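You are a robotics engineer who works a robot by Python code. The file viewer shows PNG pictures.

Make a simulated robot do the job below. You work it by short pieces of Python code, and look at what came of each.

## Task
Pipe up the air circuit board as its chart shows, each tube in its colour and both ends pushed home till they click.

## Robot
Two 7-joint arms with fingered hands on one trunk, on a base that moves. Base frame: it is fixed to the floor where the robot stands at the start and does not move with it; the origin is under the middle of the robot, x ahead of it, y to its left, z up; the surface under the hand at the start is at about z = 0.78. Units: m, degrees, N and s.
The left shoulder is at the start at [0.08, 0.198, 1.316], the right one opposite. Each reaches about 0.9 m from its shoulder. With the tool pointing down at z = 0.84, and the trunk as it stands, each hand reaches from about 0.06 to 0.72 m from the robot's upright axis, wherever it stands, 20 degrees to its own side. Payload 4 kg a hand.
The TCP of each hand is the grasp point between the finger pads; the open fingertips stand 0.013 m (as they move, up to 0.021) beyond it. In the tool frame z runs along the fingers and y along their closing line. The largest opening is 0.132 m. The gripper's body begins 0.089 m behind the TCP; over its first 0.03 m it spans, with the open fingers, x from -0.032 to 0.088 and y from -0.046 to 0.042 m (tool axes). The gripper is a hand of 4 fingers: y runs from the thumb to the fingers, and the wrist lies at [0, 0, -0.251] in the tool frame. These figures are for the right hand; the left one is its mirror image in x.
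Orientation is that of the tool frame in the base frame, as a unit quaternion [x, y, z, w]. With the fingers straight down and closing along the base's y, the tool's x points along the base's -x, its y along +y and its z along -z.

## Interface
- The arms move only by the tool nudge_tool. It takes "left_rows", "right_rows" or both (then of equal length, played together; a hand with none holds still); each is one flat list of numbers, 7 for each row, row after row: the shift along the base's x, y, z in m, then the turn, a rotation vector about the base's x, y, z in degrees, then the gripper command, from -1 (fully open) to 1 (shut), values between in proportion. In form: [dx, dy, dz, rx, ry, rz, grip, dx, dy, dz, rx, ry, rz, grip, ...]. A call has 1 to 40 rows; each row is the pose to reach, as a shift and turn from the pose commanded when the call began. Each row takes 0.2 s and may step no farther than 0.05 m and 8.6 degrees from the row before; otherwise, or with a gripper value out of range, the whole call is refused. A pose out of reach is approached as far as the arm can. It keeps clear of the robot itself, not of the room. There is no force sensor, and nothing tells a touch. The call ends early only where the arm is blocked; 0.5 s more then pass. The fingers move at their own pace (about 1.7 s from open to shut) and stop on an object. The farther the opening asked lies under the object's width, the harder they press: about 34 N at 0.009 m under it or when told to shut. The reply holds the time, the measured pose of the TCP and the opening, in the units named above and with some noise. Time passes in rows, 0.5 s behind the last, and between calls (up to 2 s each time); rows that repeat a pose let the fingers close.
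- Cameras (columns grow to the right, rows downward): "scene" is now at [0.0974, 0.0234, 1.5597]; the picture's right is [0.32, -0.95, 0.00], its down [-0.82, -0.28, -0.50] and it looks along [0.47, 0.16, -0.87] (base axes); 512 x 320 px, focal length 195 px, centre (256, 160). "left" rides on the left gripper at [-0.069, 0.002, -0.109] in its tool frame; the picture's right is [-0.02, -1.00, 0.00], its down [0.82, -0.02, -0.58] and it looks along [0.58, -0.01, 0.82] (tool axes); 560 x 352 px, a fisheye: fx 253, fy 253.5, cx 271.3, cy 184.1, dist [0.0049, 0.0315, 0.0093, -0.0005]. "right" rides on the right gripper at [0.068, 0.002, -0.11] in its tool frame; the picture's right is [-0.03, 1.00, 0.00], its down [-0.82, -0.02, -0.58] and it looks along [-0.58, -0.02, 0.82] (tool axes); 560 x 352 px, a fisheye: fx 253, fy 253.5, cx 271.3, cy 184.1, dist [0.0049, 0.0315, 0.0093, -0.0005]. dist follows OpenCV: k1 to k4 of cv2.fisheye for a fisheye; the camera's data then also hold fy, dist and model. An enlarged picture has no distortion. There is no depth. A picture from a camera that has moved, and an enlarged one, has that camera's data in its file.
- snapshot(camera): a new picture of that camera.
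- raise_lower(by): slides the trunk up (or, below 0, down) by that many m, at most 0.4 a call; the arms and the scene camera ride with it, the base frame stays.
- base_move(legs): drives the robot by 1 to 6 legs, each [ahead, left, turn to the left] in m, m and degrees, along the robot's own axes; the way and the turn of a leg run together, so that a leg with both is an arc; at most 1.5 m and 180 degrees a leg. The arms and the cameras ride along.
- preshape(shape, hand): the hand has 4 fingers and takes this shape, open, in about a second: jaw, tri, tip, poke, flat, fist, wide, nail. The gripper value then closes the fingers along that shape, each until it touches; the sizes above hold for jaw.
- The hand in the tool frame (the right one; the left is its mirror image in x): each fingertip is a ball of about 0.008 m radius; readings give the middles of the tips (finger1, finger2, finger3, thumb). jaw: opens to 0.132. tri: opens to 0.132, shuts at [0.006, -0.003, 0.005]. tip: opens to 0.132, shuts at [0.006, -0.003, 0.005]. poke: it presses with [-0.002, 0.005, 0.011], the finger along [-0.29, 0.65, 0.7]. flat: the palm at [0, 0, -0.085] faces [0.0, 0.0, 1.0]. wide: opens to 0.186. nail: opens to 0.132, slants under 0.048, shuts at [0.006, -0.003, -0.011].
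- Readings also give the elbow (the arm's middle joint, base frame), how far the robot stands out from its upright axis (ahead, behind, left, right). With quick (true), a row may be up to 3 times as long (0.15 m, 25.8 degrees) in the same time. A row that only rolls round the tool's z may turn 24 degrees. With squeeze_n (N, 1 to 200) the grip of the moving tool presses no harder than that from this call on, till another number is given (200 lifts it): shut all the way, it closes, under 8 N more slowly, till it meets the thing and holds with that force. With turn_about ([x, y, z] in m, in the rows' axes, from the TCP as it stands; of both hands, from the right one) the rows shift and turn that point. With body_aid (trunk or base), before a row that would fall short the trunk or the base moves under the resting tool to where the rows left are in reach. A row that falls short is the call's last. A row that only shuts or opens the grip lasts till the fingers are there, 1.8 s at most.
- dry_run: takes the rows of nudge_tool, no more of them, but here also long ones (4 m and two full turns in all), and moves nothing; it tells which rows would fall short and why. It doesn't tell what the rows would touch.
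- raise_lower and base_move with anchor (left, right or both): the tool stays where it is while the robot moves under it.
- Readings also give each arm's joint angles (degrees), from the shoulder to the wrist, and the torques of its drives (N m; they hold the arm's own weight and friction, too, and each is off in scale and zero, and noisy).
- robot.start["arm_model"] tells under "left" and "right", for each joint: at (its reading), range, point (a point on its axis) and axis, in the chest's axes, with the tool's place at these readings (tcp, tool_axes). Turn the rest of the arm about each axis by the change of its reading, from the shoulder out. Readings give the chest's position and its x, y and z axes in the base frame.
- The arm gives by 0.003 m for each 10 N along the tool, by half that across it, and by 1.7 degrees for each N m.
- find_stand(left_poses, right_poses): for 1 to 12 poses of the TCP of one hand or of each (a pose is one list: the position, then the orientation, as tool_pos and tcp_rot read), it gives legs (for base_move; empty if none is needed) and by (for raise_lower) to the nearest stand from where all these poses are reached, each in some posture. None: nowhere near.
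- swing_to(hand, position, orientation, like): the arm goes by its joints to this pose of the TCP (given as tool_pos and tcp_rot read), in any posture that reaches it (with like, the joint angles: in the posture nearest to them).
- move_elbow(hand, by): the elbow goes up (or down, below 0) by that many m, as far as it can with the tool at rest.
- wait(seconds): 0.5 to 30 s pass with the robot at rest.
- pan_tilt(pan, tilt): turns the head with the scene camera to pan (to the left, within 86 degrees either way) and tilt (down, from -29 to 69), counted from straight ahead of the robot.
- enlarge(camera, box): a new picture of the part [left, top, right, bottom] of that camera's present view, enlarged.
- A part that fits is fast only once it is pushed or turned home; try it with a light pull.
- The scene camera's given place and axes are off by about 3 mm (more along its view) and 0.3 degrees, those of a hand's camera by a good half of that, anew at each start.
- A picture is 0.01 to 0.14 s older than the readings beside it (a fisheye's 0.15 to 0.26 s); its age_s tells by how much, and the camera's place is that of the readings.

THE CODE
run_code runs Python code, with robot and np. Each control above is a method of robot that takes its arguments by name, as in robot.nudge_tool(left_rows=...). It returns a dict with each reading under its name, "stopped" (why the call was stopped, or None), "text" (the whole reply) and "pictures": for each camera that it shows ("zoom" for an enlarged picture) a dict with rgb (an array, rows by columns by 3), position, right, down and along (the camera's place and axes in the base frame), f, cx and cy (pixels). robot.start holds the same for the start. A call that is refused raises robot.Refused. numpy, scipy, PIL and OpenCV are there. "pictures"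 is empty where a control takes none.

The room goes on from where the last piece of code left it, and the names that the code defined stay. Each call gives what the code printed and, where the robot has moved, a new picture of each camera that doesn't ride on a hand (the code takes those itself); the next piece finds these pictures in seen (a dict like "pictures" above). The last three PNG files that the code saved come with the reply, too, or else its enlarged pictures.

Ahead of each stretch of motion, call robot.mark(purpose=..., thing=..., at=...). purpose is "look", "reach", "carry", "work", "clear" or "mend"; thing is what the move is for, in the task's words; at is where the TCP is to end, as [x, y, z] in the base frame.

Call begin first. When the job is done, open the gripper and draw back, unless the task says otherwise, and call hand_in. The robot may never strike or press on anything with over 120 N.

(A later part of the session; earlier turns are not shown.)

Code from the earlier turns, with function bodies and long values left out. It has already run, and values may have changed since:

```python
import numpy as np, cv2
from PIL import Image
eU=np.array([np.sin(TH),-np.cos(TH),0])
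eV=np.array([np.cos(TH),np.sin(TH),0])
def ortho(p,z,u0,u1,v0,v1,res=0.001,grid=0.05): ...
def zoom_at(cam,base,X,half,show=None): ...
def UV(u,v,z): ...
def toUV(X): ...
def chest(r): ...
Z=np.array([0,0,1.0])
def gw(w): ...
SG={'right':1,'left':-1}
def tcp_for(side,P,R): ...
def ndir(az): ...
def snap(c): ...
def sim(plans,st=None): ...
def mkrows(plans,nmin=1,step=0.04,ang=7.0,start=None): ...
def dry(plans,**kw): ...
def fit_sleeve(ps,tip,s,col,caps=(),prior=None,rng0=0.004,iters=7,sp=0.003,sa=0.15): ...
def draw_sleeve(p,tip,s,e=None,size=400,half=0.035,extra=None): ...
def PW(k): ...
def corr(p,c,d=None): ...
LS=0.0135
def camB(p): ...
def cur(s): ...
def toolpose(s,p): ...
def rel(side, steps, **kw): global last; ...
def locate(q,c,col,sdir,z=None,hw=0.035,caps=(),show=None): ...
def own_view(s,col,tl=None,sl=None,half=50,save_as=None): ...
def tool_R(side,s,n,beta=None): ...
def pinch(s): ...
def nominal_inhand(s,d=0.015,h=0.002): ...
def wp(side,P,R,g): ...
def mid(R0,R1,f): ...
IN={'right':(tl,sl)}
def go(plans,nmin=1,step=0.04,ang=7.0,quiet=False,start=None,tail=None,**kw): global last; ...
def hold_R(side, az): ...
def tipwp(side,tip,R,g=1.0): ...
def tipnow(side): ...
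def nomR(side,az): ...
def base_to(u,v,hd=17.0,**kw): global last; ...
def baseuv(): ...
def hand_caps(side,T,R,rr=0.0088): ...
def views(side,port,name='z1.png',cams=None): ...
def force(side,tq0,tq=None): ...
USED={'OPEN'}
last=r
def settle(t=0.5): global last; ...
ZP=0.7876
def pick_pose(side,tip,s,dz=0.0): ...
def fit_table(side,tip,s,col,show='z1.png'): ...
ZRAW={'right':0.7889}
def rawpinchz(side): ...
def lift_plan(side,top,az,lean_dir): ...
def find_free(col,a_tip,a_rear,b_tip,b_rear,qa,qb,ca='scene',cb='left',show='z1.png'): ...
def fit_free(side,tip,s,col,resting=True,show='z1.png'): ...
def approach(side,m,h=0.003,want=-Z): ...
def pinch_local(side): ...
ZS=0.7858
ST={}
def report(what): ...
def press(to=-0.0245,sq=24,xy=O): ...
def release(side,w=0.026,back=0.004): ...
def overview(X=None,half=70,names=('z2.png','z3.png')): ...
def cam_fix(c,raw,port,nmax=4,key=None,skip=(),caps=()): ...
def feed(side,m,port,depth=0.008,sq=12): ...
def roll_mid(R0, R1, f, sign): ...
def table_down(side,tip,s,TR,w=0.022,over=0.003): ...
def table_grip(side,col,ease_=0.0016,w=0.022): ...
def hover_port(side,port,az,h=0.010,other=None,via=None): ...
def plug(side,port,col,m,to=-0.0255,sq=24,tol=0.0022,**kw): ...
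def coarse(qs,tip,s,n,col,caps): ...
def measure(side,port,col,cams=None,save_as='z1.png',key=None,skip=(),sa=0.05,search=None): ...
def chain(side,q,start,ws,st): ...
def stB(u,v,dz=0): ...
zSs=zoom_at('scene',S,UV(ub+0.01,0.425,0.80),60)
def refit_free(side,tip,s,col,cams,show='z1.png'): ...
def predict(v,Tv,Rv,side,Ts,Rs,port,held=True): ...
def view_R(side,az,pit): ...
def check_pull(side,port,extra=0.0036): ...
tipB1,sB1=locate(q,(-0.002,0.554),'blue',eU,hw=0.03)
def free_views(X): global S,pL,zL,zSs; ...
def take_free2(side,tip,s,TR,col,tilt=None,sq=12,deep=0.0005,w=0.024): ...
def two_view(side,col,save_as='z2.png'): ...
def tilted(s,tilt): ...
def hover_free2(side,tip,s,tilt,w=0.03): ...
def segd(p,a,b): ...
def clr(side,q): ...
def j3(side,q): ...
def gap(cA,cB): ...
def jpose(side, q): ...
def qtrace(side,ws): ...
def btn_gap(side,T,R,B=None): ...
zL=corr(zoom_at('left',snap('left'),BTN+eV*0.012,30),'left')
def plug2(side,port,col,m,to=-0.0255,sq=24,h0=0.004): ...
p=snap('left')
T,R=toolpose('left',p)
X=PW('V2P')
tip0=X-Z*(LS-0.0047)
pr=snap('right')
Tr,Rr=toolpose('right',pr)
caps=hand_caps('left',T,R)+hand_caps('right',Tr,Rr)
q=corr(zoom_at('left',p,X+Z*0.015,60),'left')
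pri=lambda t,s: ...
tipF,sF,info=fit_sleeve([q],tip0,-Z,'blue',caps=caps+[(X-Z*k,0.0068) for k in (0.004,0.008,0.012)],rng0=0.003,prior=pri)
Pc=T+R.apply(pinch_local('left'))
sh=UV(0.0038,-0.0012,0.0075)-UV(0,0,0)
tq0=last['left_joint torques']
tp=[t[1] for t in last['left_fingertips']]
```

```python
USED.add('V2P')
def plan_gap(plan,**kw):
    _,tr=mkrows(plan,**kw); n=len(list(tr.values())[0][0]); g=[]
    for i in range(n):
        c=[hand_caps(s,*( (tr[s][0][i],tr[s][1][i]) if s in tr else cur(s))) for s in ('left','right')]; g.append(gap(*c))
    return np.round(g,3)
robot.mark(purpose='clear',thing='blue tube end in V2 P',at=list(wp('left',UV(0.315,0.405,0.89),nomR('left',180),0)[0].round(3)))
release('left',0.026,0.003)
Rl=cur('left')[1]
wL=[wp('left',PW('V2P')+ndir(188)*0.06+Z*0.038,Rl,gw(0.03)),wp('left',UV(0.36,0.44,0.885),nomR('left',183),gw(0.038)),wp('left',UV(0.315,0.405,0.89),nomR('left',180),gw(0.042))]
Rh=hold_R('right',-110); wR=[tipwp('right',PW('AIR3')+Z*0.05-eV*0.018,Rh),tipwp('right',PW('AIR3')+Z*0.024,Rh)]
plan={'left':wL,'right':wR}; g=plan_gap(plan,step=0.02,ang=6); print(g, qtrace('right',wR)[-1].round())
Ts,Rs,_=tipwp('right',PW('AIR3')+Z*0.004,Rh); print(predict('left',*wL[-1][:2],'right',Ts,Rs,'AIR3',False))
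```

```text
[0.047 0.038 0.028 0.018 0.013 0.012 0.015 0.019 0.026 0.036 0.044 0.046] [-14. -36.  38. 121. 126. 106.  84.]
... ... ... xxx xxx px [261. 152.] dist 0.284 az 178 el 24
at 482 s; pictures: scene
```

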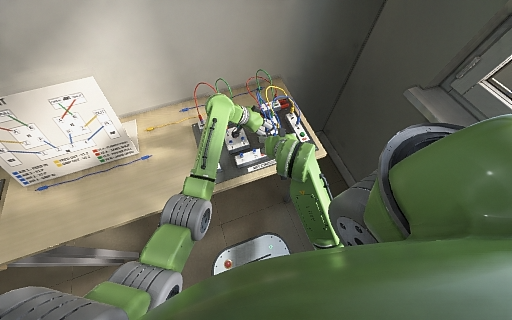

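```python
wR=[tipwp('right',PW('AIR3')+Z*0.045-eV*0.04,Rh),tipwp('right',PW('AIR3')+Z*0.024,Rh)]
plan={'left':wL,'right':wR}; g=plan_gap(plan,step=0.02,ang=6); print(g)
robot.mark(purpose='carry',thing='blue tube to AIR 3',at=list(wR[-1][0].round(3)))
assert g.min()>0.015 and dry(plan,step=0.02,ang=6); go(plan,step=0.02,ang=6); settle()
m=measure('right','AIR3','blue',key='u',sa=0.06)
overview(UV(0.47,0.43,0.88),50)
```

```text
[0.048 0.042 0.035 0.029 0.028 0.026 0.025 0.025 0.028 0.036 0.044 0.046]
12 rows: every row is in reach
t 485.6 stopped None base [0.0285, -0.2567, 17.0] chest z 1.2342
  left uv [0.3264 0.4085 0.905 ] w 0.0403 q [-15.6, -15.7, 65.3, 68.7, 82.6, -127.9, -103.7]
  right uv [0.4587 0.3882 0.875 ] w 0.0028 q [-14.0, -37.1, 39.7, 120.2, 126.0, 106.1, 83.4]
right marks ['AIR3', 'AIR2', 'V1P', 'AIR1'] shift [ 0.1 -0.4  2.2] res [0.04, 0.4, 0.4, 0.27] 
left marks ['AIR3', 'AIR2', 'V1P', 'AIR1'] shift [-0.   0.3 -0. ] res [0.05, 0.54, 0.75, 0.57] 
  right d=21.1 below=3.9 y=0.2 pitch=0.9 yaw=1.8 [23, 37] 0.44 [-1.07 -1.25]
  tip-port mm (u,v,z) [-1.39  0.07 26.5 ] tilt deg (u,v) [-2.  -0.3]
at 486 s; pictures: scene, z1.png, z2.png, z3.png
```

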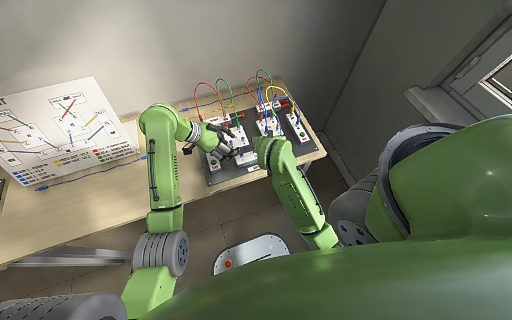

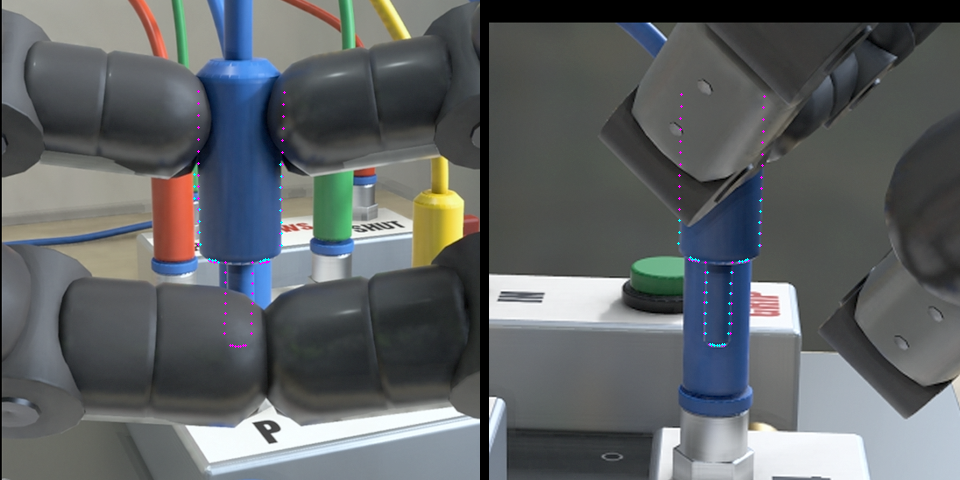

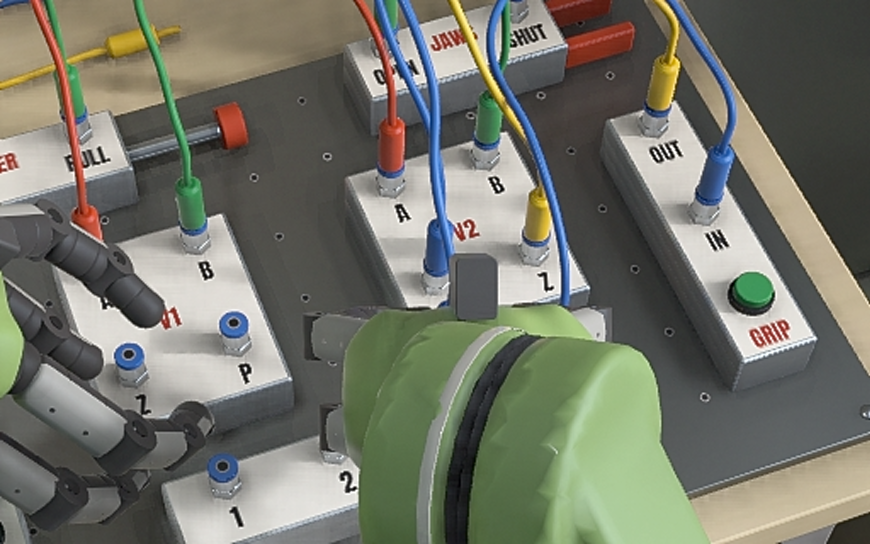

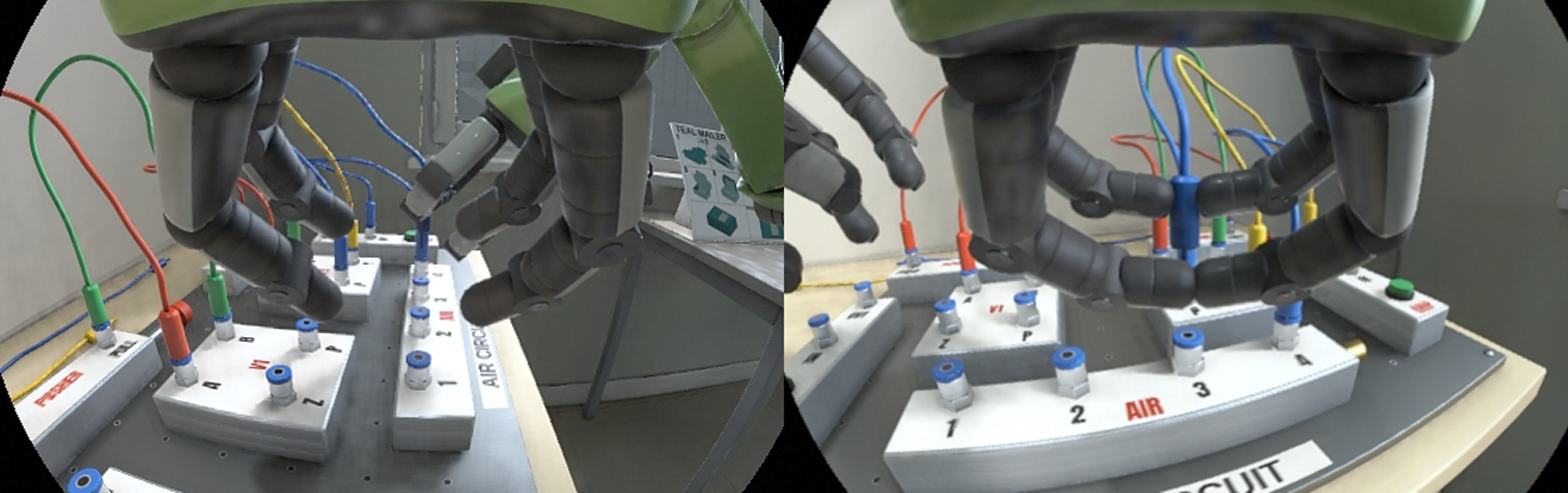

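```python
def setIN(side,d,below,y,pitch,yaw=0.0):
    _,s0,n0=nominal_inhand(side); s1=s0*np.cos(np.radians(pitch))+n0*np.sin(np.radians(pitch))+np.array([0,np.radians(yaw),0]); s1/=np.linalg.norm(s1)
    IN[side]=(pinch_local(side)-n0*below/1000+s1*(d/1000+LS)+np.array([0,y/1000,0]),s1)
setIN('right',21.1,3.9,0.4,0.9,0.3); m=measure('right','AIR3','blue',sa=0.004,save_as='z2.png')
approach('right',m,h=0.004); setIN('right',21.1,3.9,0.4,0.9,0.3); m=measure('right','AIR3','blue',sa=0.004)
```

```text
right marks ['AIR3', 'AIR2', 'V1P', 'AIR1'] shift [ 0.1 -0.4  2.2] res [0.04, 0.4, 0.4, 0.27] 
left marks ['AIR3', 'AIR2', 'V1P', 'AIR1'] shift [-0.   0.3 -0. ] res [0.05, 0.55, 0.75, 0.57] 
  right d=21.0 below=4.0 y=0.5 pitch=0.9 yaw=0.5 [23, 34] 0.38 [-0.56 -0.84]
  tip-port mm (u,v,z) [-9.00e-01 -1.00e-02  2.66e+01] tilt deg (u,v) [-0.8 -0.7]
right marks ['AIR2', 'AIR1', 'V1Z', 'FOUT'] shift [-0.7 -0.5  0.4] res [0.48, 0.49, 0.59, 0.66] label: match 0.98, sideways -0.5 mm, along 0.0
left marks ['AIR3', 'AIR2', 'V1P', 'AIR1'] shift [-0.   0.3  0. ] res [0.05, 0.52, 0.75, 0.57] 
  right d=20.9 below=3.5 y=0.6 pitch=0.2 yaw=0.4 [24, 30] 0.26 [-0.44 -0.35]
  tip-port mm (u,v,z) [-0.25  0.3   3.22] tilt deg (u,v) [0.4 0.4]
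at 488 s; pictures: scene, z2.png, z1.png
```

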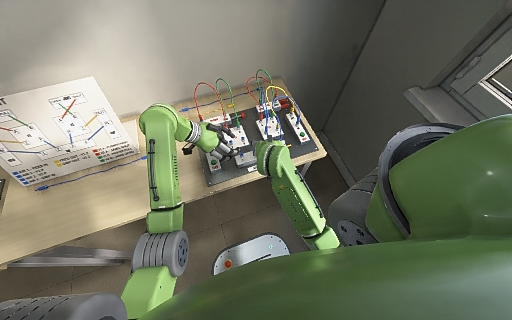

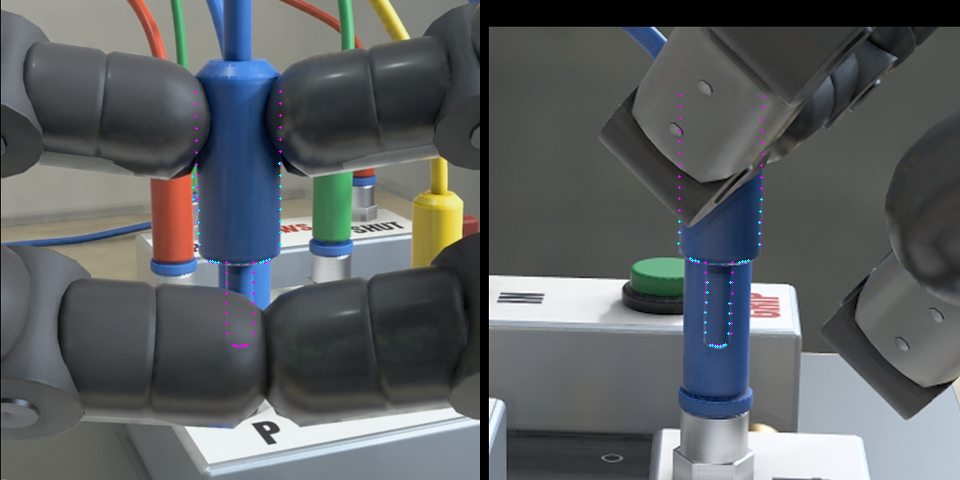

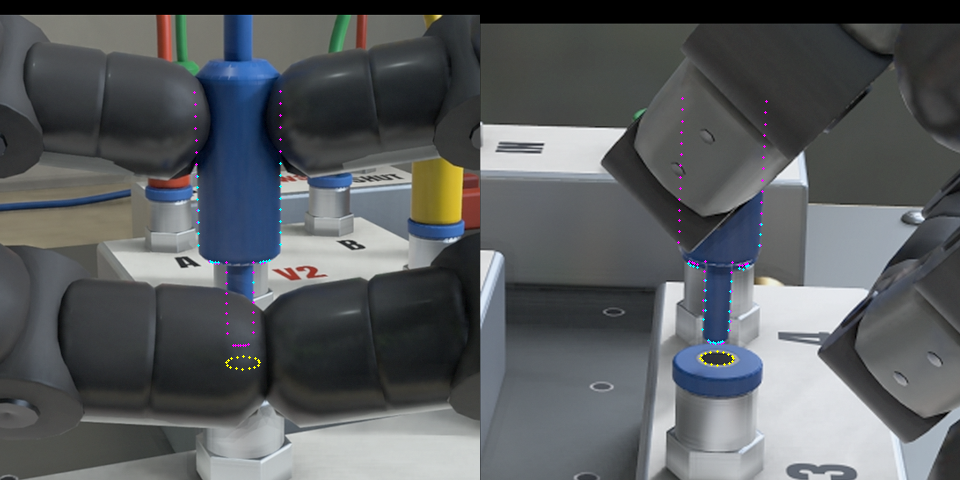

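```python
h,F=feed('right',m,'AIR3')
if h<-0.0028:
    press(-0.025,26); settle(); report('settled')
views('right','AIR3','z2.png')
```

```text
fed tip -6.6 mm (commanded -8.0) drift [ 1.1 -1.5] force [-0.4 -1.4 -3.6] tips [0.0042, 0.0118, -0.0105, -0.007] None
pressed tip -15.7 mm (commanded -25.0) drift [0.7 0.1] force [ -3.3  -3.5 -13.8] tips [0.0042, 0.0118, -0.0105, -0.0062] None
settled tip -15.8 mm (commanded -25.0) drift [0.7 0.2] force [ -3.3  -2.5 -14.8] tips [0.0042, 0.0118, -0.0105, -0.0062] None
at 491 s; pictures: scene, z2.png
```

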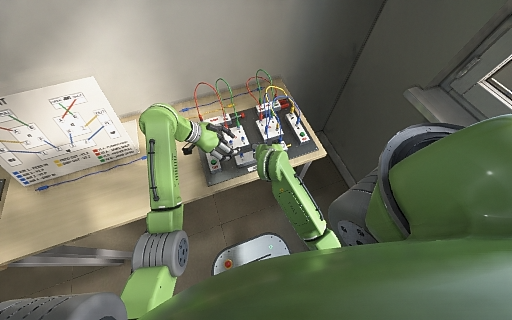

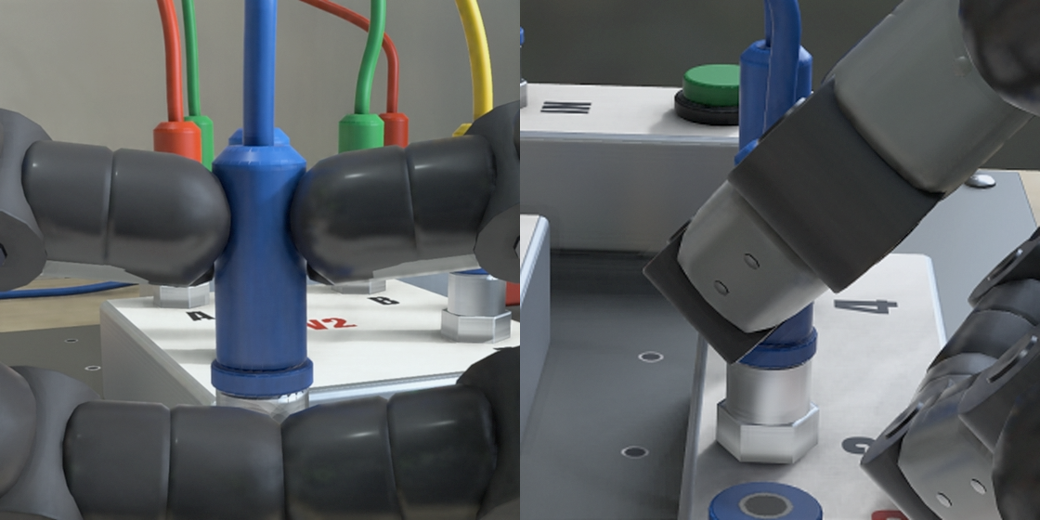

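```python
print(check_pull('right','AIR3',0.003))
```

```text
pulled tip -15.1 mm (commanded -12.8) drift [ 0.3 -0.5] force [ 0.1 -0.5  4.2] tips [0.0042, 0.0118, -0.0116, -0.0062] None
held tip -15.0 mm (commanded -12.8) drift [ 0.5 -0.5] force [0.6 0.  7. ] tips [0.0042, 0.0117, -0.0116, -0.0062] None
True
at 493 s; pictures: scene, z3.png
```

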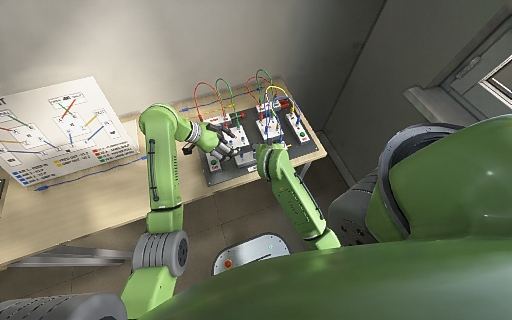

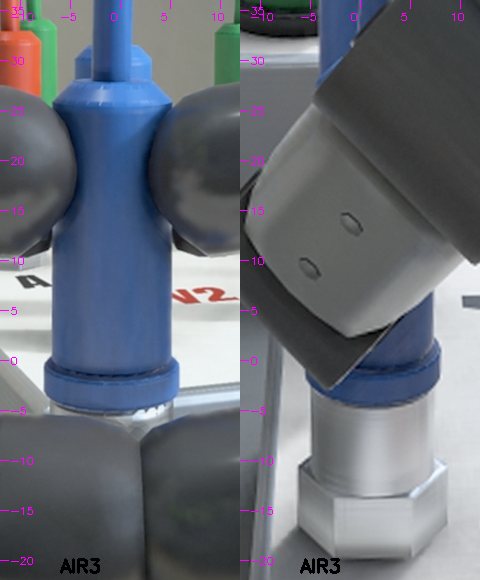

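```python
USED.add('AIR3')
Rr=cur('right')[1]; X=PW('AIR3')
wR=[wp('right',X+ndir(-110)*0.025+Z*0.042,Rr,gw(0.022)),wp('right',UV(0.43,0.355,0.915),Rr,gw(0.024))]
wL=[wp('left',UV(0.06,0.42,0.905),nomR('left',197),gw(0.034))]
robot.mark(purpose='clear',thing='blue tube end in AIR 3',at=list(wR[-1][0].round(3)))
release('right',0.02,0.003)
plan={'right':wR,'left':wL}; print(qtrace('right',wR)[-1].round())
assert dry(plan,step=0.03,ang=6); r=go(plan,step=0.03,ang=6)
if not r['stopped']:
    robot.mark(purpose='reach',thing='blue tube',at=list((tipB1+Z*0.03).round(3)))
    base_to(-0.075,0.02); print(baseuv())
    S=snap('scene'); q=corr(zoom_at('scene',S,UV(-0.01,0.57,ZS),42),'scene')
    tipP,sP=locate(q,(-0.002,0.554),'blue',eU,hw=0.028)
    Image.fromarray(ortho(q,0.781,-0.09,0.06,0.50,0.65,0.0002,0.01)).save('z1.png')
    overview(UV(0.43,0.5,0.9),45,['z2.png'])
```

```text
[-26. -42.  41. 126. 114. 115.  87.]
11 rows: every row is in reach
t 497.3 stopped None base [0.0285, -0.2567, 17.0] chest z 1.2322
  right uv [0.4279 0.3501 0.8958] w 0.0231 q [-26.3, -42.8, 42.1, 125.4, 114.7, 114.0, 87.6]
  left uv [0.0684 0.4231 0.9195] w 0.0339 q [22.9, -25.9, 79.9, 62.8, 104.0, -150.1, -104.2]
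t 499.7 stopped None base [-0.0021, 0.0789, 17.1] chest z 1.2329
  left uv [-0.2558  0.4975  0.9193] w 0.0339 q [22.9, -25.8, 80.0, 62.7, 104.0, -150.1, -104.2]
  right uv [0.1037 0.4221 0.8947] w 0.0231 q [-26.3, -42.9, 42.1, 125.5, 114.6, 114.0, 87.7]
[-0.07548908  0.02304386]
sleeve tip [0.0256 0.5532 0.7858] az -0.7 [57] 0.0 area 369
at 500 s; pictures: scene, z1.png, z2.png
```

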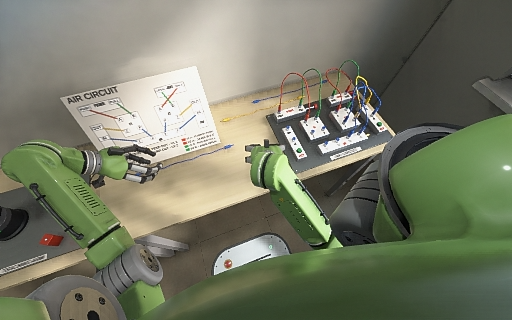

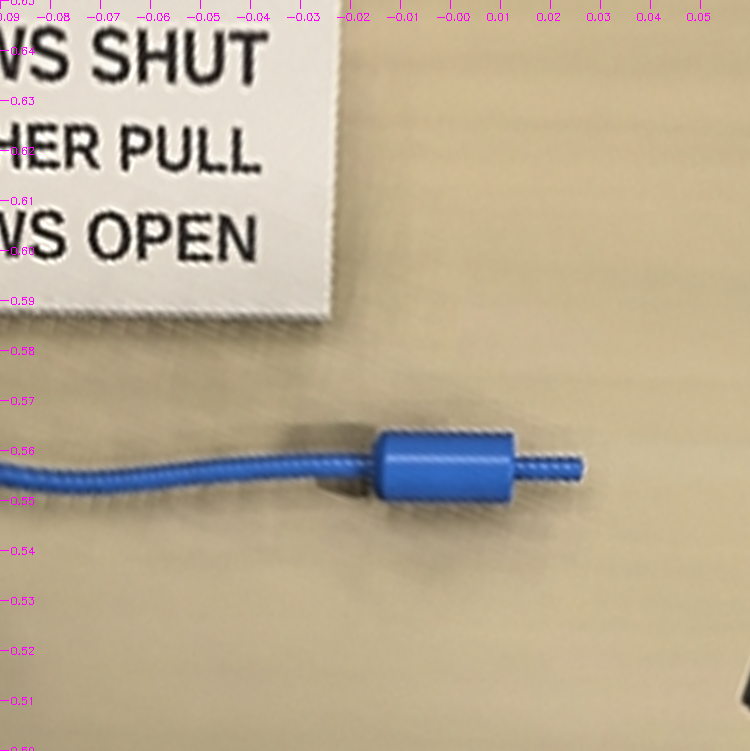

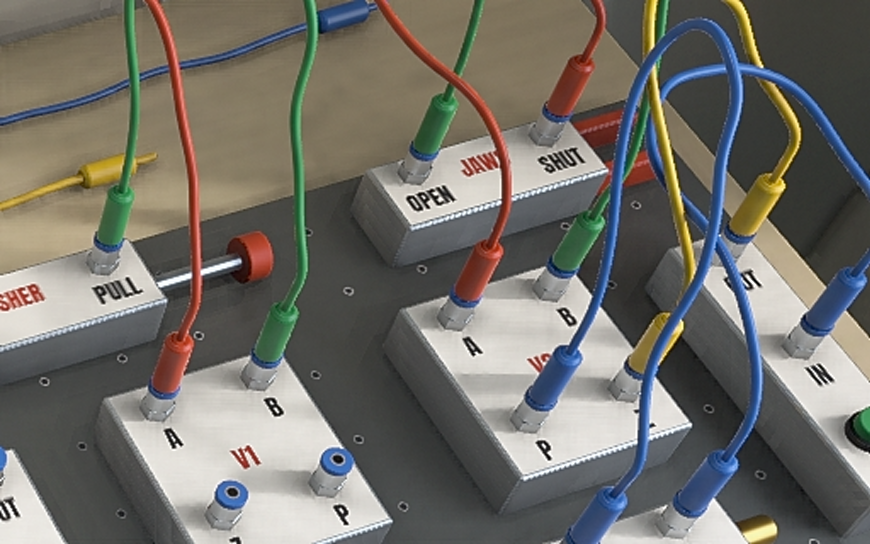

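```python
def body_caps(side,T,R):
    caps=hand_caps(side,T,R); sg=SG[side]
    for x in (-0.02,0,0.02):
        for y in (-0.032,0,0.03):
            for z in (-0.10,-0.12): caps.append((T+R.apply([sg*x,y,z]),0.015))
    for z in (-0.14,-0.17,-0.2,-0.23,-0.25): caps.append((T+R.apply([0,0,z]),0.052))
    for x,z in ((0.07,-0.112),(0.06,-0.135),(0.05,-0.16)): caps.append((T+R.apply([sg*x,0,z]),0.022))
    return caps
def chart_gap(side,T,R):
    g=[]
    for c,r in body_caps(side,T,R):
        u,v,z=toUV(c); dn=-(v-0.586)*np.cos(np.radians(30))+(z-0.781)*0.5; dt=(v-0.586)*0.5+(z-0.781)*np.cos(np.radians(30))
        e=max(u+0.024,0); g.append(np.sqrt(e*e+max(dn,0)**2+max(dt-0.31,0)**2)-r)
    return min(g)
def pick2(side,tip,s,d,beta,dz=0.0):
    P=tip-s*(LS+d); P=np.array([P[0],P[1],ZP+dz]); R=tool_R(side,s,Z,np.radians(beta)); return tcp_for(side,P,R),R
for d_,b_ in [(0.0195,40),(0.004,40),(0.004,60),(0.004,70),(0.004,78)]:
    T1,R1=pick2('right',tipP,sP,d_,b_); T0,R0=cur('right'); Th=T1+Z*0.022
    ws=[wp('right',tipP+sP*0.01+Z*0.075-eV*0.03,mid(R0,R1,0.7),0),(Th,R1,0),(T1,R1,0)]
    q,ms,e=chain('right',last['right_joint angles'],cur('right'),ws,chest(last))
    T2,R2=pick_pose('right',tipP+UV(0.04,-0.03,0)-UV(0,0,0),sP); q2,ms2,_=chain('right',q,e,[(T2,R2,0)],chest(last))
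    print(d_,b_,round(chart_gap('right',T1,R1)*1000,1),min(ms),ms[-1],q.round(),ms2,round(chart_gap('right',T2,R2)*1000,1))
```

```text
0.0195 40 -12.0 12 21 [-35.  37.  18.  28.  82. 143. -27.] [18, 16] 28.9
0.004 40 -6.6 12 21 [-34.  32.  23.  29.  81. 143. -28.] [16] 28.9
0.004 60 3.8 20 27 [-28.  16.  43.  37. 100. 137. -31.] [25, 23, 21, 19, 18] 28.9
0.004 70 9.6 22 29 [-23.  10.  46.  43. 110. 135. -32.] [27, 26, 23, 21, 19, 18] 28.9
0.004 78 14.4 22 30 [-20.   8.  46.  48. 118. 134. -34.] [29, 27, 26, 24, 23, 21, 19, 18] 28.9
at 500 s; pictures: none, as the robot has not moved
```

```python
T1,R1=pick2('right',tipP,sP,0.004,75,0.02); R0=cur('right')[1]
plan={'right':[wp('right',tipP+sP*0.005+Z*0.07-eV*0.03,mid(R0,R1,0.75),gw(0.022)),(T1,R1,gw(0.02))]}
_,tr=mkrows(plan); print([round(chart_gap('right',P,Q)*1000) for P,Q in zip(*tr['right'])])
sim(plan); assert dry(plan); r=go(plan); settle()
tipP,sP,TR,info=fit_table('right',tipP,sP,'blue')
p=snap('right'); Image.fromarray(cv2.resize(p['rgb'],None,fx=2,fy=2,interpolation=cv2.INTER_CUBIC)).save('z2.png')
```

```text
[202, 195, 186, 178, 170, 163, 156, 149, 141, 133, 123, 111, 97, 82, 65, 49, 32, 21, 16]
right 19 [22, 24, 26, 29, 33, 35, 33, 30, 28, 26, 24, 23, 22, 22, 23, 24, 25, 26, 26] [-21.   7.  52.  44. 113. 138. -36.]
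19 rows: every row is in reach
t 504.0 stopped None base [-0.0022, 0.0791, 17.1] chest z 1.232
  right uv [0.0262 0.5554 0.8007] w 0.0199 q [-21.0, 4.6, 59.2, 37.1, 115.9, 134.1, -32.8]
sleeve tip [0.025  0.5551 0.7858] az -1.1 [59] 0.0 [-1.32] cam-reading [-0.5 -0.  -1.4]
at 504 s; pictures: scene, z1.png, z2.png
```

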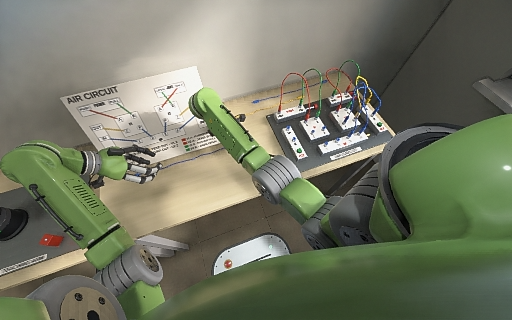

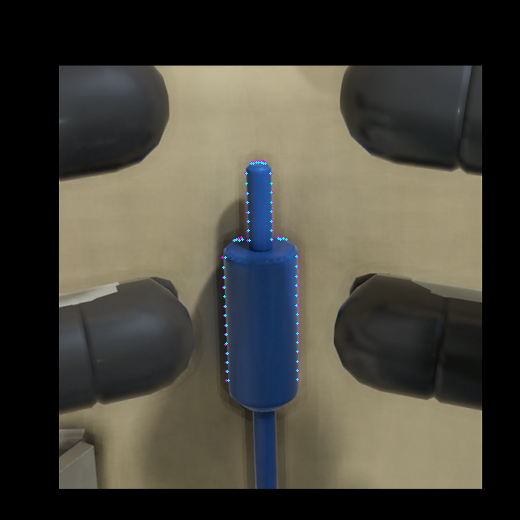

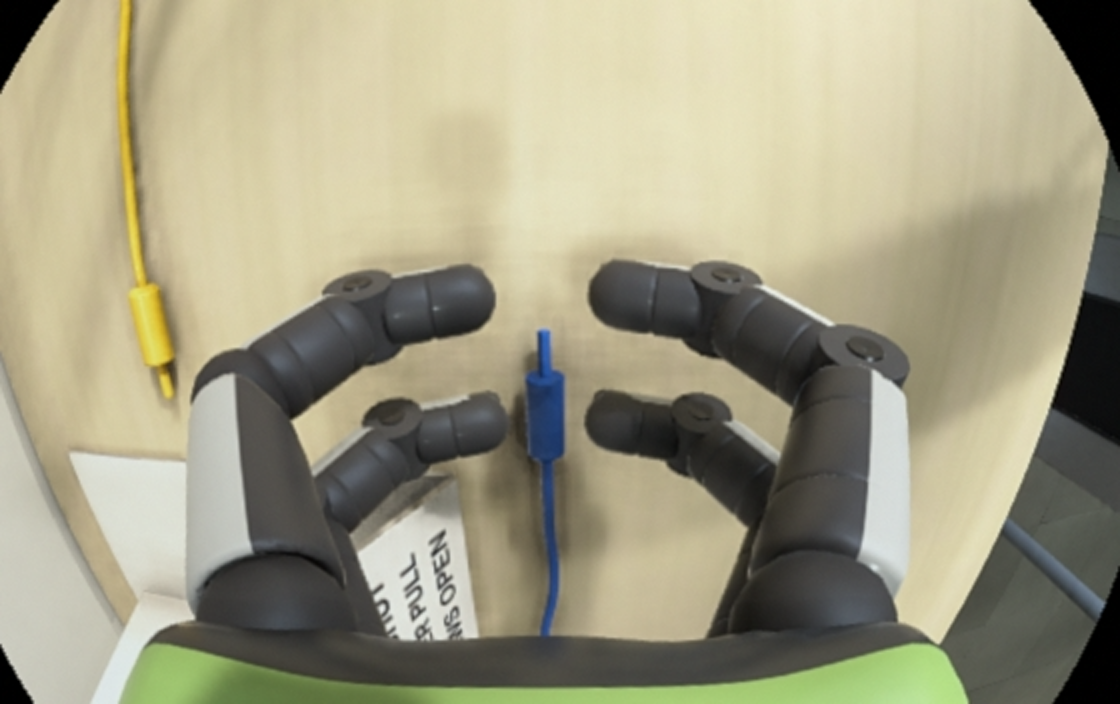

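```python
def down_to(side,T1,R1,TR,w=0.022,over=0.003):
    T,R=TR; ST['tq0']=last[side+'_joint torques']; dzp=ZRAW[side]-over-rawpinchz(side)
    P0=T+R.apply(pinch_local(side)); P1=T1+R1.apply(pinch_local(side)); P1[2]=P0[2]+dzp; T1=tcp_for(side,P1,R1)
    sh=T1-T; rv=np.degrees((R1*R.inv()).as_rotvec()); xy=sh*np.array([1,1,0]); Tr0=cur(side)[0].copy()
    rel(side,[(xy*a+Z*sh[2]*b,rv*a,gw(w)) for a,b in ((0.6,0.28),(1,0.58),(1,0.8),(1,0.92),(1,1))])
    err=cur(side)[0]-Tr0-sh; F=force(side,ST['tq0'])
    print('down: pinch raw z %.4f'%rawpinchz(side),'err',(toUV(err)*1000).round(1),'force',F,'tips',[t[1] for t in last[side+'_fingertips']],last['stopped'])
    return rawpinchz(side)-ZRAW[side],F
T1,R1=pick2('right',tipP,sP,0.005,75)
dz,F=down_to('right',T1,R1,TR,w=0.02,over=0.0015)
if dz<0.002:
    D=eU*0.045-eV*0.022
    robot.mark(purpose='work',thing='blue tube, drawn clear of the chart',at=list((cur('right')[0]+D).round(3)))
    rel('right',[(Z*0.0008,gw(0.02)),(Z*0.0008,1.0)],squeeze_n=5); print('tips',[t[1] for t in last['right_fingertips']])
    rel('right',[(D*0.12+Z*0.003,1.0),(D*0.4+Z*0.004,1.0),(D*0.72+Z*0.004,1.0),(D*0.93+Z*0.003,1.0),(D+Z*0.002,1.0),(D+Z*0.002,gw(0.024))]); settle()
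    tipP,sP,TR,info=fit_table('right',tipP+D,sP,'blue')
```

```text
down: pinch raw z 0.7899 err [-0.2 -0.5  2.4] force [ 0.1 -0.1 -1.7] tips [0.0178, 0.018, -0.0166, -0.0182] None
tips [0.0038, 0.0121, -0.0116, -0.0078]
sleeve tip [0.069  0.5326 0.7858] az -1.4 [59] 0.01 [-1.44] cam-reading [-2.4  0.1 -0.2]
at 511 s; pictures: scene, z1.png
```

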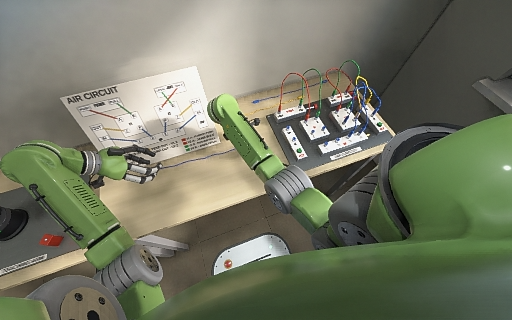

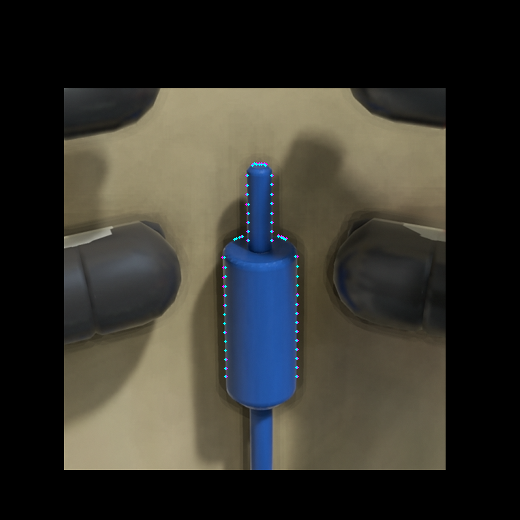

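```python
T1,R1=pick_pose('right',tipP,sP,0.009); plan={'right':[(T1,R1,gw(0.022))]}
robot.mark(purpose='reach',thing='blue tube',at=list(T1.round(3)))
_,tr=mkrows(plan,start={'right':TR}); print([round(chart_gap('right',P,Q)*1000) for P,Q in zip(*tr['right'])],[round(float((P+Q.apply(pinch_local('right')))[2]),4) for P,Q in zip(*tr['right'])])
sim(plan); assert dry(plan); r=go(plan,start={'right':TR}); settle()
tipP,sP,TR,info=fit_table('right',tipP,sP,'blue')
```

```text
[58, 52, 45, 39, 33, 29, 28] [0.7893, 0.7906, 0.7921, 0.7936, 0.7951, 0.7962, 0.7966]
right 7 [30, 27, 25, 23, 21, 19, 18] [-32.  17.  42.  28.  77. 146. -35.]
7 rows: every row is in reach
t 512.9 stopped None base [-0.0022, 0.0791, 17.1] chest z 1.232
  right uv [0.0583 0.5331 0.8053] w 0.0226 q [-32.0, 15.0, 51.2, 17.7, 81.8, 140.8, -27.9]
sleeve tip [0.0698 0.532  0.7858] az -1.7 [55] 0.03 [-1.99] cam-reading [-1.3  0.2 -0.4]
at 513 s; pictures: scene, z1.png
```

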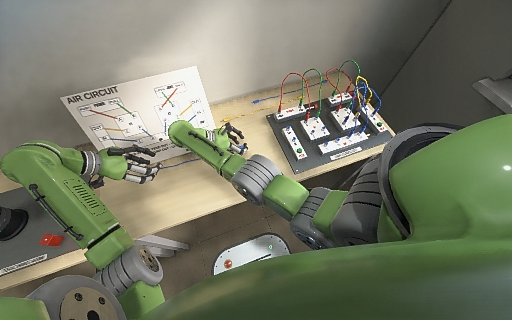

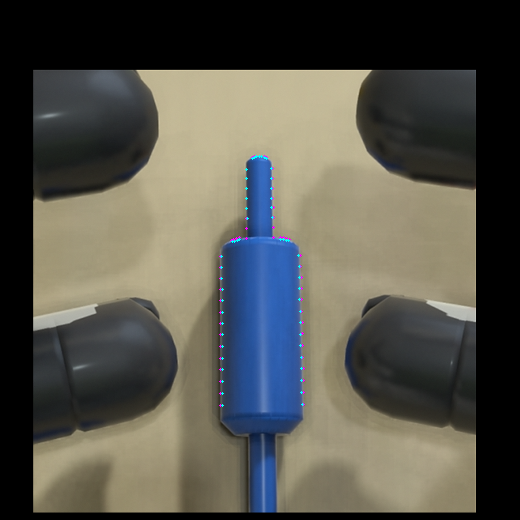

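```python
dz,F=table_down('right',tipP,sP,TR,over=0.0025)
if dz<0.0014: table_grip('right','blue')
```

```text
down: pinch raw z 0.7898 err [0.7 0.5 3.3] force [-4.   2.2 -9.8] tips [0.0195, 0.0186, -0.0189, -0.0195] None
shut: pinch raw z 0.7891 tips [0.005, 0.0121, -0.0124, -0.0077]
tips [0.005, 0.012, -0.0108, -0.0077]
right d=19.7 below=4.7 y=0.5 pitch=-0.6 yaw=0.4 [26] 0.17 [-0.1]
at 518 s; pictures: scene, z1.png
```

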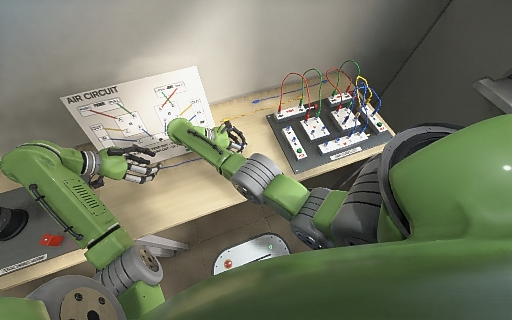

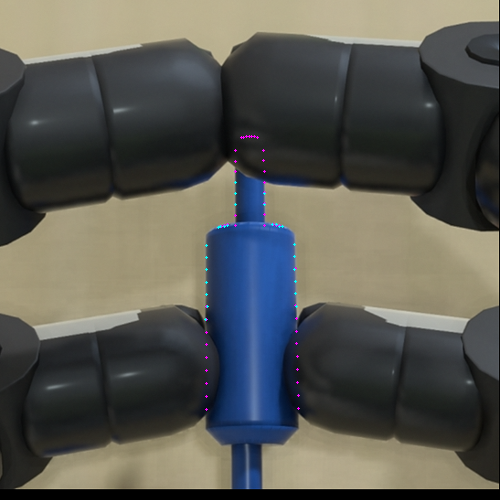

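```python
ub=baseuv()[0]; top=UV(ub+0.198,0.485,1.035)
plan=lift_plan('right',top,-82,eU); robot.mark(purpose='carry',thing='blue tube',at=list(plan['right'][-1][0].round(3)))
_,tr=mkrows(plan); print([round(chart_gap('right',P,Q)*1000) for P,Q in zip(*tr['right'])])
sim(plan); assert dry(plan,step=0.025,ang=6.5); go(plan,step=0.025,ang=6.5); settle()
print(last['right_fingertips'])
free_views(UV(ub+0.05,0.54,0.80))
```

```text
[36, 47, 60, 72, 85, 99, 112, 125, 136, 147, 159, 171, 182, 192, 200, 209, 217, 225, 233, 239, 241]
right 21 [19, 19, 21, 22, 22, 23, 23, 22, 21, 20, 20, 20, 20, 20, 20, 21, 21, 22, 22, 23, 23] [  4. -30.  62. 117. 134. 141.  28.]
23 rows: every row is in reach
t 522.9 stopped None base [-0.0022, 0.0791, 17.1] chest z 1.238
  right uv [0.1257 0.4775 1.0165] w 0.0024 q [4.1, -36.2, 68.1, 113.9, 138.3, 135.0, 31.6]
[[0.0179, 0.005, -0.0101], [-0.0179, 0.012, -0.011], [-0.0184, -0.0108, -0.0114], [0.0174, -0.0077, -0.0112]]
(320, 512, 3) (560, 560, 3)
at 526 s; pictures: scene, z1.png, z2.png
```

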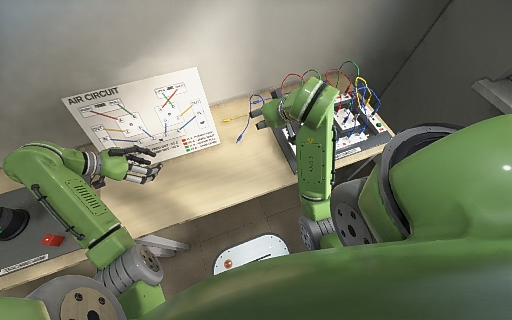

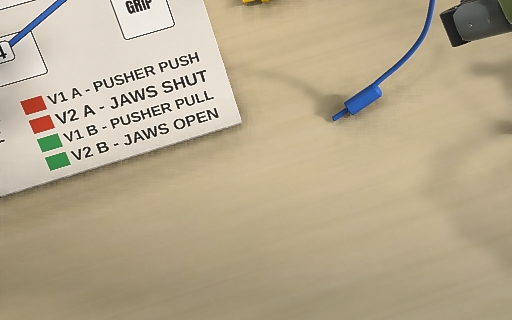

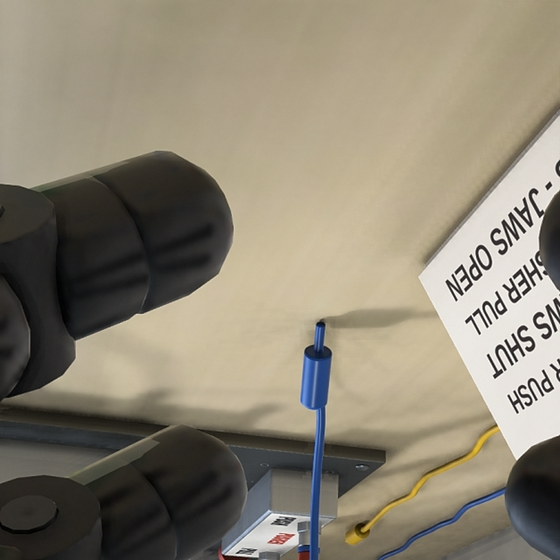

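```python
tipL,sL=find_free('blue',(333,120),(378,89),(320,323),(314,408),zSs,zL)
base_to(0.03,0.03); settle(); print(baseuv())
free_views(tipL+Z*0.02+eU*0.02)
```

```text
free end [0.0378 0.5667 0.7779] [-0.522 -0.038 -0.852] [53, 30] 0.33 tri res [0.0005 0.0005]
t 528.3 stopped None base [0.0358, -0.0224, 16.9] chest z 1.2376
  left uv [-0.1519  0.5057  0.9197] w 0.0339 q [22.9, -25.7, 79.1, 63.2, 103.5, -149.6, -104.9]
  right uv [0.2317 0.4842 1.0182] w 0.0024 q [4.1, -36.2, 68.1, 113.9, 138.3, 135.0, 31.5]
[0.03238056 0.02681099]
(320, 512, 3) (560, 560, 3)
at 529 s; pictures: scene, z1.png, z2.png
```

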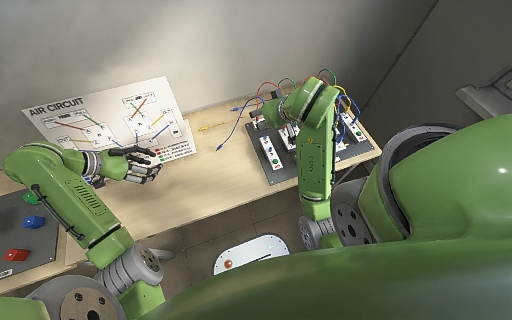

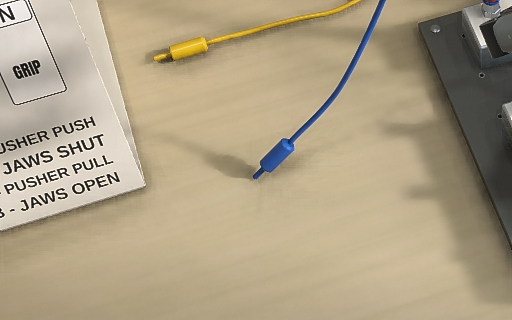

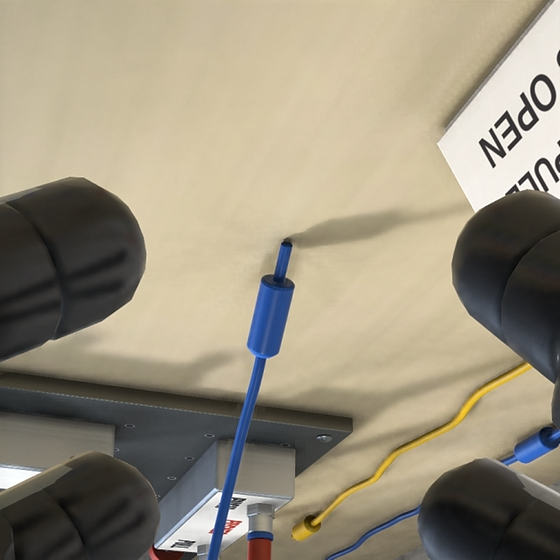

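```python
tipL,sL=find_free('blue',(255,178),(290,142),(287,243),(261,355),zSs,zL,show='z2.png')
plan=hover_free2('left',tipL,sL,45); sim(plan)
_,tr=mkrows(plan); cg=[round(chart_gap('left',P,Q)*1000) for P,Q in zip(*tr['left'])]; print(cg)
if dry(plan) and min(cg)>12:
    robot.mark(purpose='reach',thing='blue tube, other end',at=list(plan['left'][-1][0].round(3)))
    go(plan); settle(); s_a=sL.copy()
    tipL,sL,TR=fit_free('left',tipL,sL,'blue')
```

```text
free end [0.0498 0.5655 0.7801] [-0.749 -0.021 -0.662] [53, 57] 0.17 tri res [0.0005 0.0005]
tilt of sleeve 48.6 tool dir [-0.12 -0.   -0.99] n [-0.71 -0.02  0.71]
left 9 [13, 14, 16, 17, 19, 22, 24, 26, 27] [ -29.   21.   44.   38.   46. -137.  -98.]
[93, 82, 68, 55, 41, 34, 50, 65, 72]
9 rows: every row is in reach
t 532.2 stopped None base [0.0357, -0.0222, 16.9] chest z 1.2363
  left uv [0.0761 0.5672 0.8321] w 0.0296 q [-29.3, 19.6, 44.5, 40.8, 46.9, -138.9, -96.3]
free end [0.0489 0.5656 0.7809] [-0.767 -0.019 -0.641] moved [-0.9  0.1  0.7] [55] 0.1 [-0.58] cam-reading [-0.3  0.7 -1.5]
at 533 s; pictures: scene, z2.png, z1.png
```

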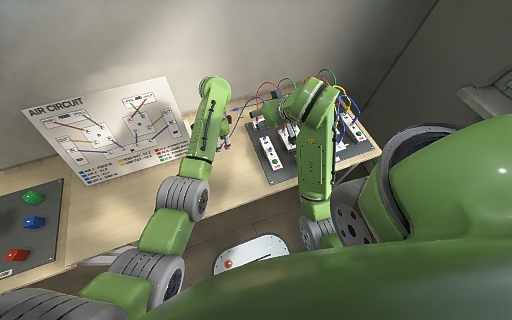

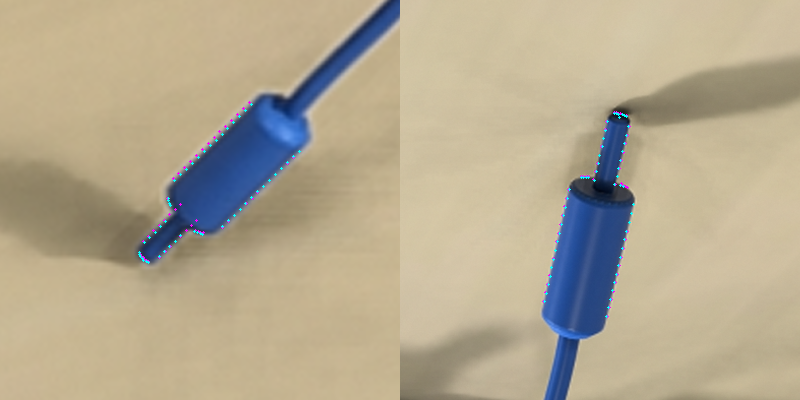

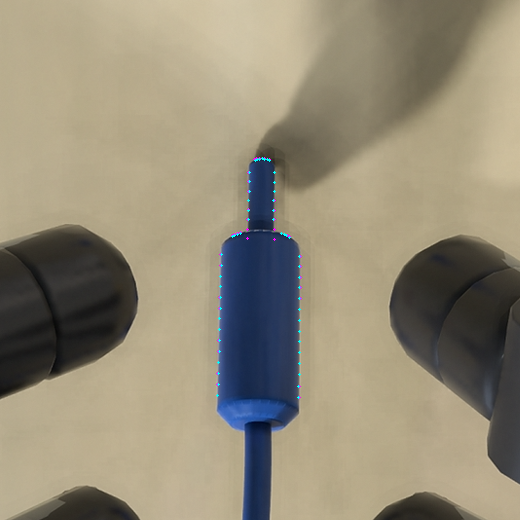

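```python
sA=0.7*sL+0.3*s_a; sA/=np.linalg.norm(sA)
take_free2('left',tipL,sA,TR,'blue',tilt=46,deep=0.0006,w=0.022)
setIN('left',16.5,0,1.0,4); setIN('right',19.8,3.2,0.5,0.5)
AZL=197
for UB,VB in [(0.19,-0.05),(0.17,-0.05)]:
    st,d=stB(UB,VB)
    wL=[tipwp('left',tipnow('left')+Z*0.045+eU*0.005,mid(cur('left')[1],hold_R('left',AZL),0.35)),tipwp('left',UV(0.33,0.445,0.885)-d,hold_R('left',AZL))]
    wR=[tipwp('right',UV(0.39,0.36,0.92)-d,view_R('right',-102,3))]
    qL,ms,eL=chain('left',last['left_joint angles'],cur('left'),wL,chest(last)); print(UB,VB,'L',ms,qL.round())
    q,ms,e=chain('left',qL,(eL[0]+d,eL[1]),[tipwp('left',PW('V1P')+Z*0.01,hold_R('left',AZL)),tipwp('left',PW('V1P')-Z*0.026,hold_R('left',AZL))],st); print('  ',ms,q.round())
    qR,ms,eR=chain('right',last['right_joint angles'],cur('right'),wR,chest(last)); print('R',ms,qR.round(),qtrace('right',wR)[:,0].round())
    q,ms,e=chain('right',qR,(eR[0]+d,eR[1]),[tipwp('right',PW('AIR2')+Z*0.024,hold_R('right',-110)),tipwp('right',PW('AIR2')-Z*0.026,hold_R('right',-110))],st); print('  ',ms,q.round())
    print('gap',plan_gap({'left':wL,'right':wR}))
Ts,Rs,_=tipwp('left',PW('V1P')+Z*0.004,hold_R('left',AZL))
for u,v,z,az,pit in [(0.39,0.36,0.92,-102,3),(0.395,0.36,0.92,-100,5),(0.40,0.355,0.915,-100,7)]:
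    Tv,Rv,_=tipwp('right',UV(u,v,z),view_R('right',az,pit)); print(predict('right',Tv,Rv,'left',Ts,Rs,'V1P'),gap(hand_caps('left',Ts+Z*0.02,Rs),hand_caps('right',Tv,Rv)))
```

```text
tips [0.0131, 0.0073, -0.0071, -0.0126]
left d=21.1 below=5.6 y=-1.2 pitch=6.2 yaw=2.3 [40] 0.22 [-0.]
0.19 -0.05 L [31, 30, 30, 30, 33, 36, 40, 46, 47, 49] [ -25.   -2.   46.   80.   66. -113.  -90.]
   [52, 56, 60, 58, 57] [ -30.    9.   31.   72.   55.  -94. -101.]
R [27, 20, 13, 11, 10] [-15. -42.  36. 137. 127. 111.  73.] [  3.   1.  -2.  -6. -10. -14. -15.]
   [13, 19, 25, 27, 28] [-12. -36.  30. 119. 133.  91.  91.]
gap [0.148 0.136 0.123 0.112 0.095 0.074 0.052 0.034 0.028 0.027]
0.17 -0.05 L [31, 30, 30, 31, 33, 37, 42, 47, 49, 50] [ -28.    0.   45.   79.   64. -111.  -89.]
   [53, 57, 59, 57, 56] [ -32.   11.   30.   69.   53.  -91. -100.]
R [27, 20, 13, 9, 8] [ -8. -41.  34. 139. 132. 109.  69.] [ 4.  2.  0. -2. -5. -7. -8.]
   [11, 18, 24, 26, 27] [ -6. -37.  29. 119. 137.  89.  87.]
gap [0.149 0.137 0.127 0.117 0.099 0.077 0.054 0.035 0.028 0.027]
... ... ... xOO OOO px [294. 107.] dist 0.275 az -97 el 28 0.04056916646030899
... ... ... xxx OOO px [295. 103.] dist 0.274 az -94 el 27 0.04344624846121278
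... ... ... xxx OOO px [301. 104.] dist 0.275 az -93 el 25 0.048811496178426214
at 535 s; pictures: scene, z2.png
```

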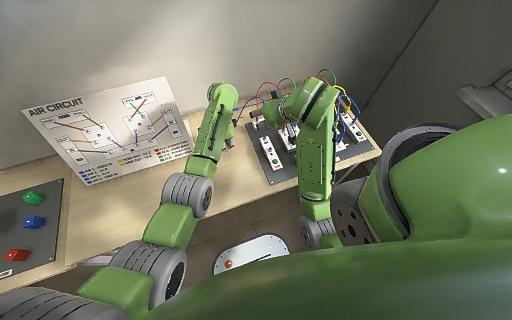

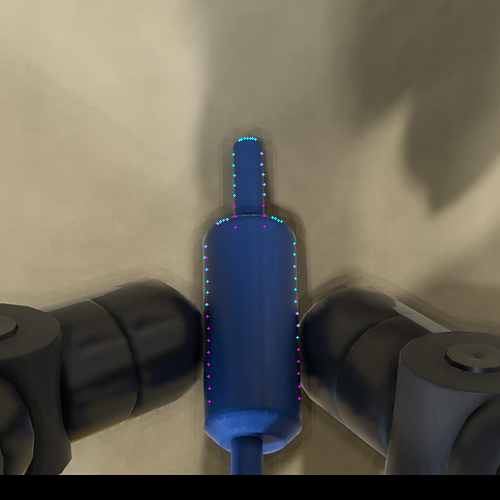

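```python
print(last['left_fingertips']); tl,sl,im=own_view('left','blue',*IN['left'],half=60,save_as='z1.png')
tl2,sl2=two_view('left','blue')
```

```text
[[-0.018, 0.0131, 0.0057], [0.0182, 0.0073, 0.0056], [0.0181, -0.0071, 0.0064], [-0.0179, -0.0126, 0.0052]]
left d=20.3 below=4.2 y=-1.0 pitch=5.7 yaw=2.2 [41] 0.22 [-0.05]
left d=17.5 below=-1.2 y=-0.7 pitch=3.7 yaw=1.9 [45, 7] 0.26
at 535 s; pictures: z1.png, z2.png
```

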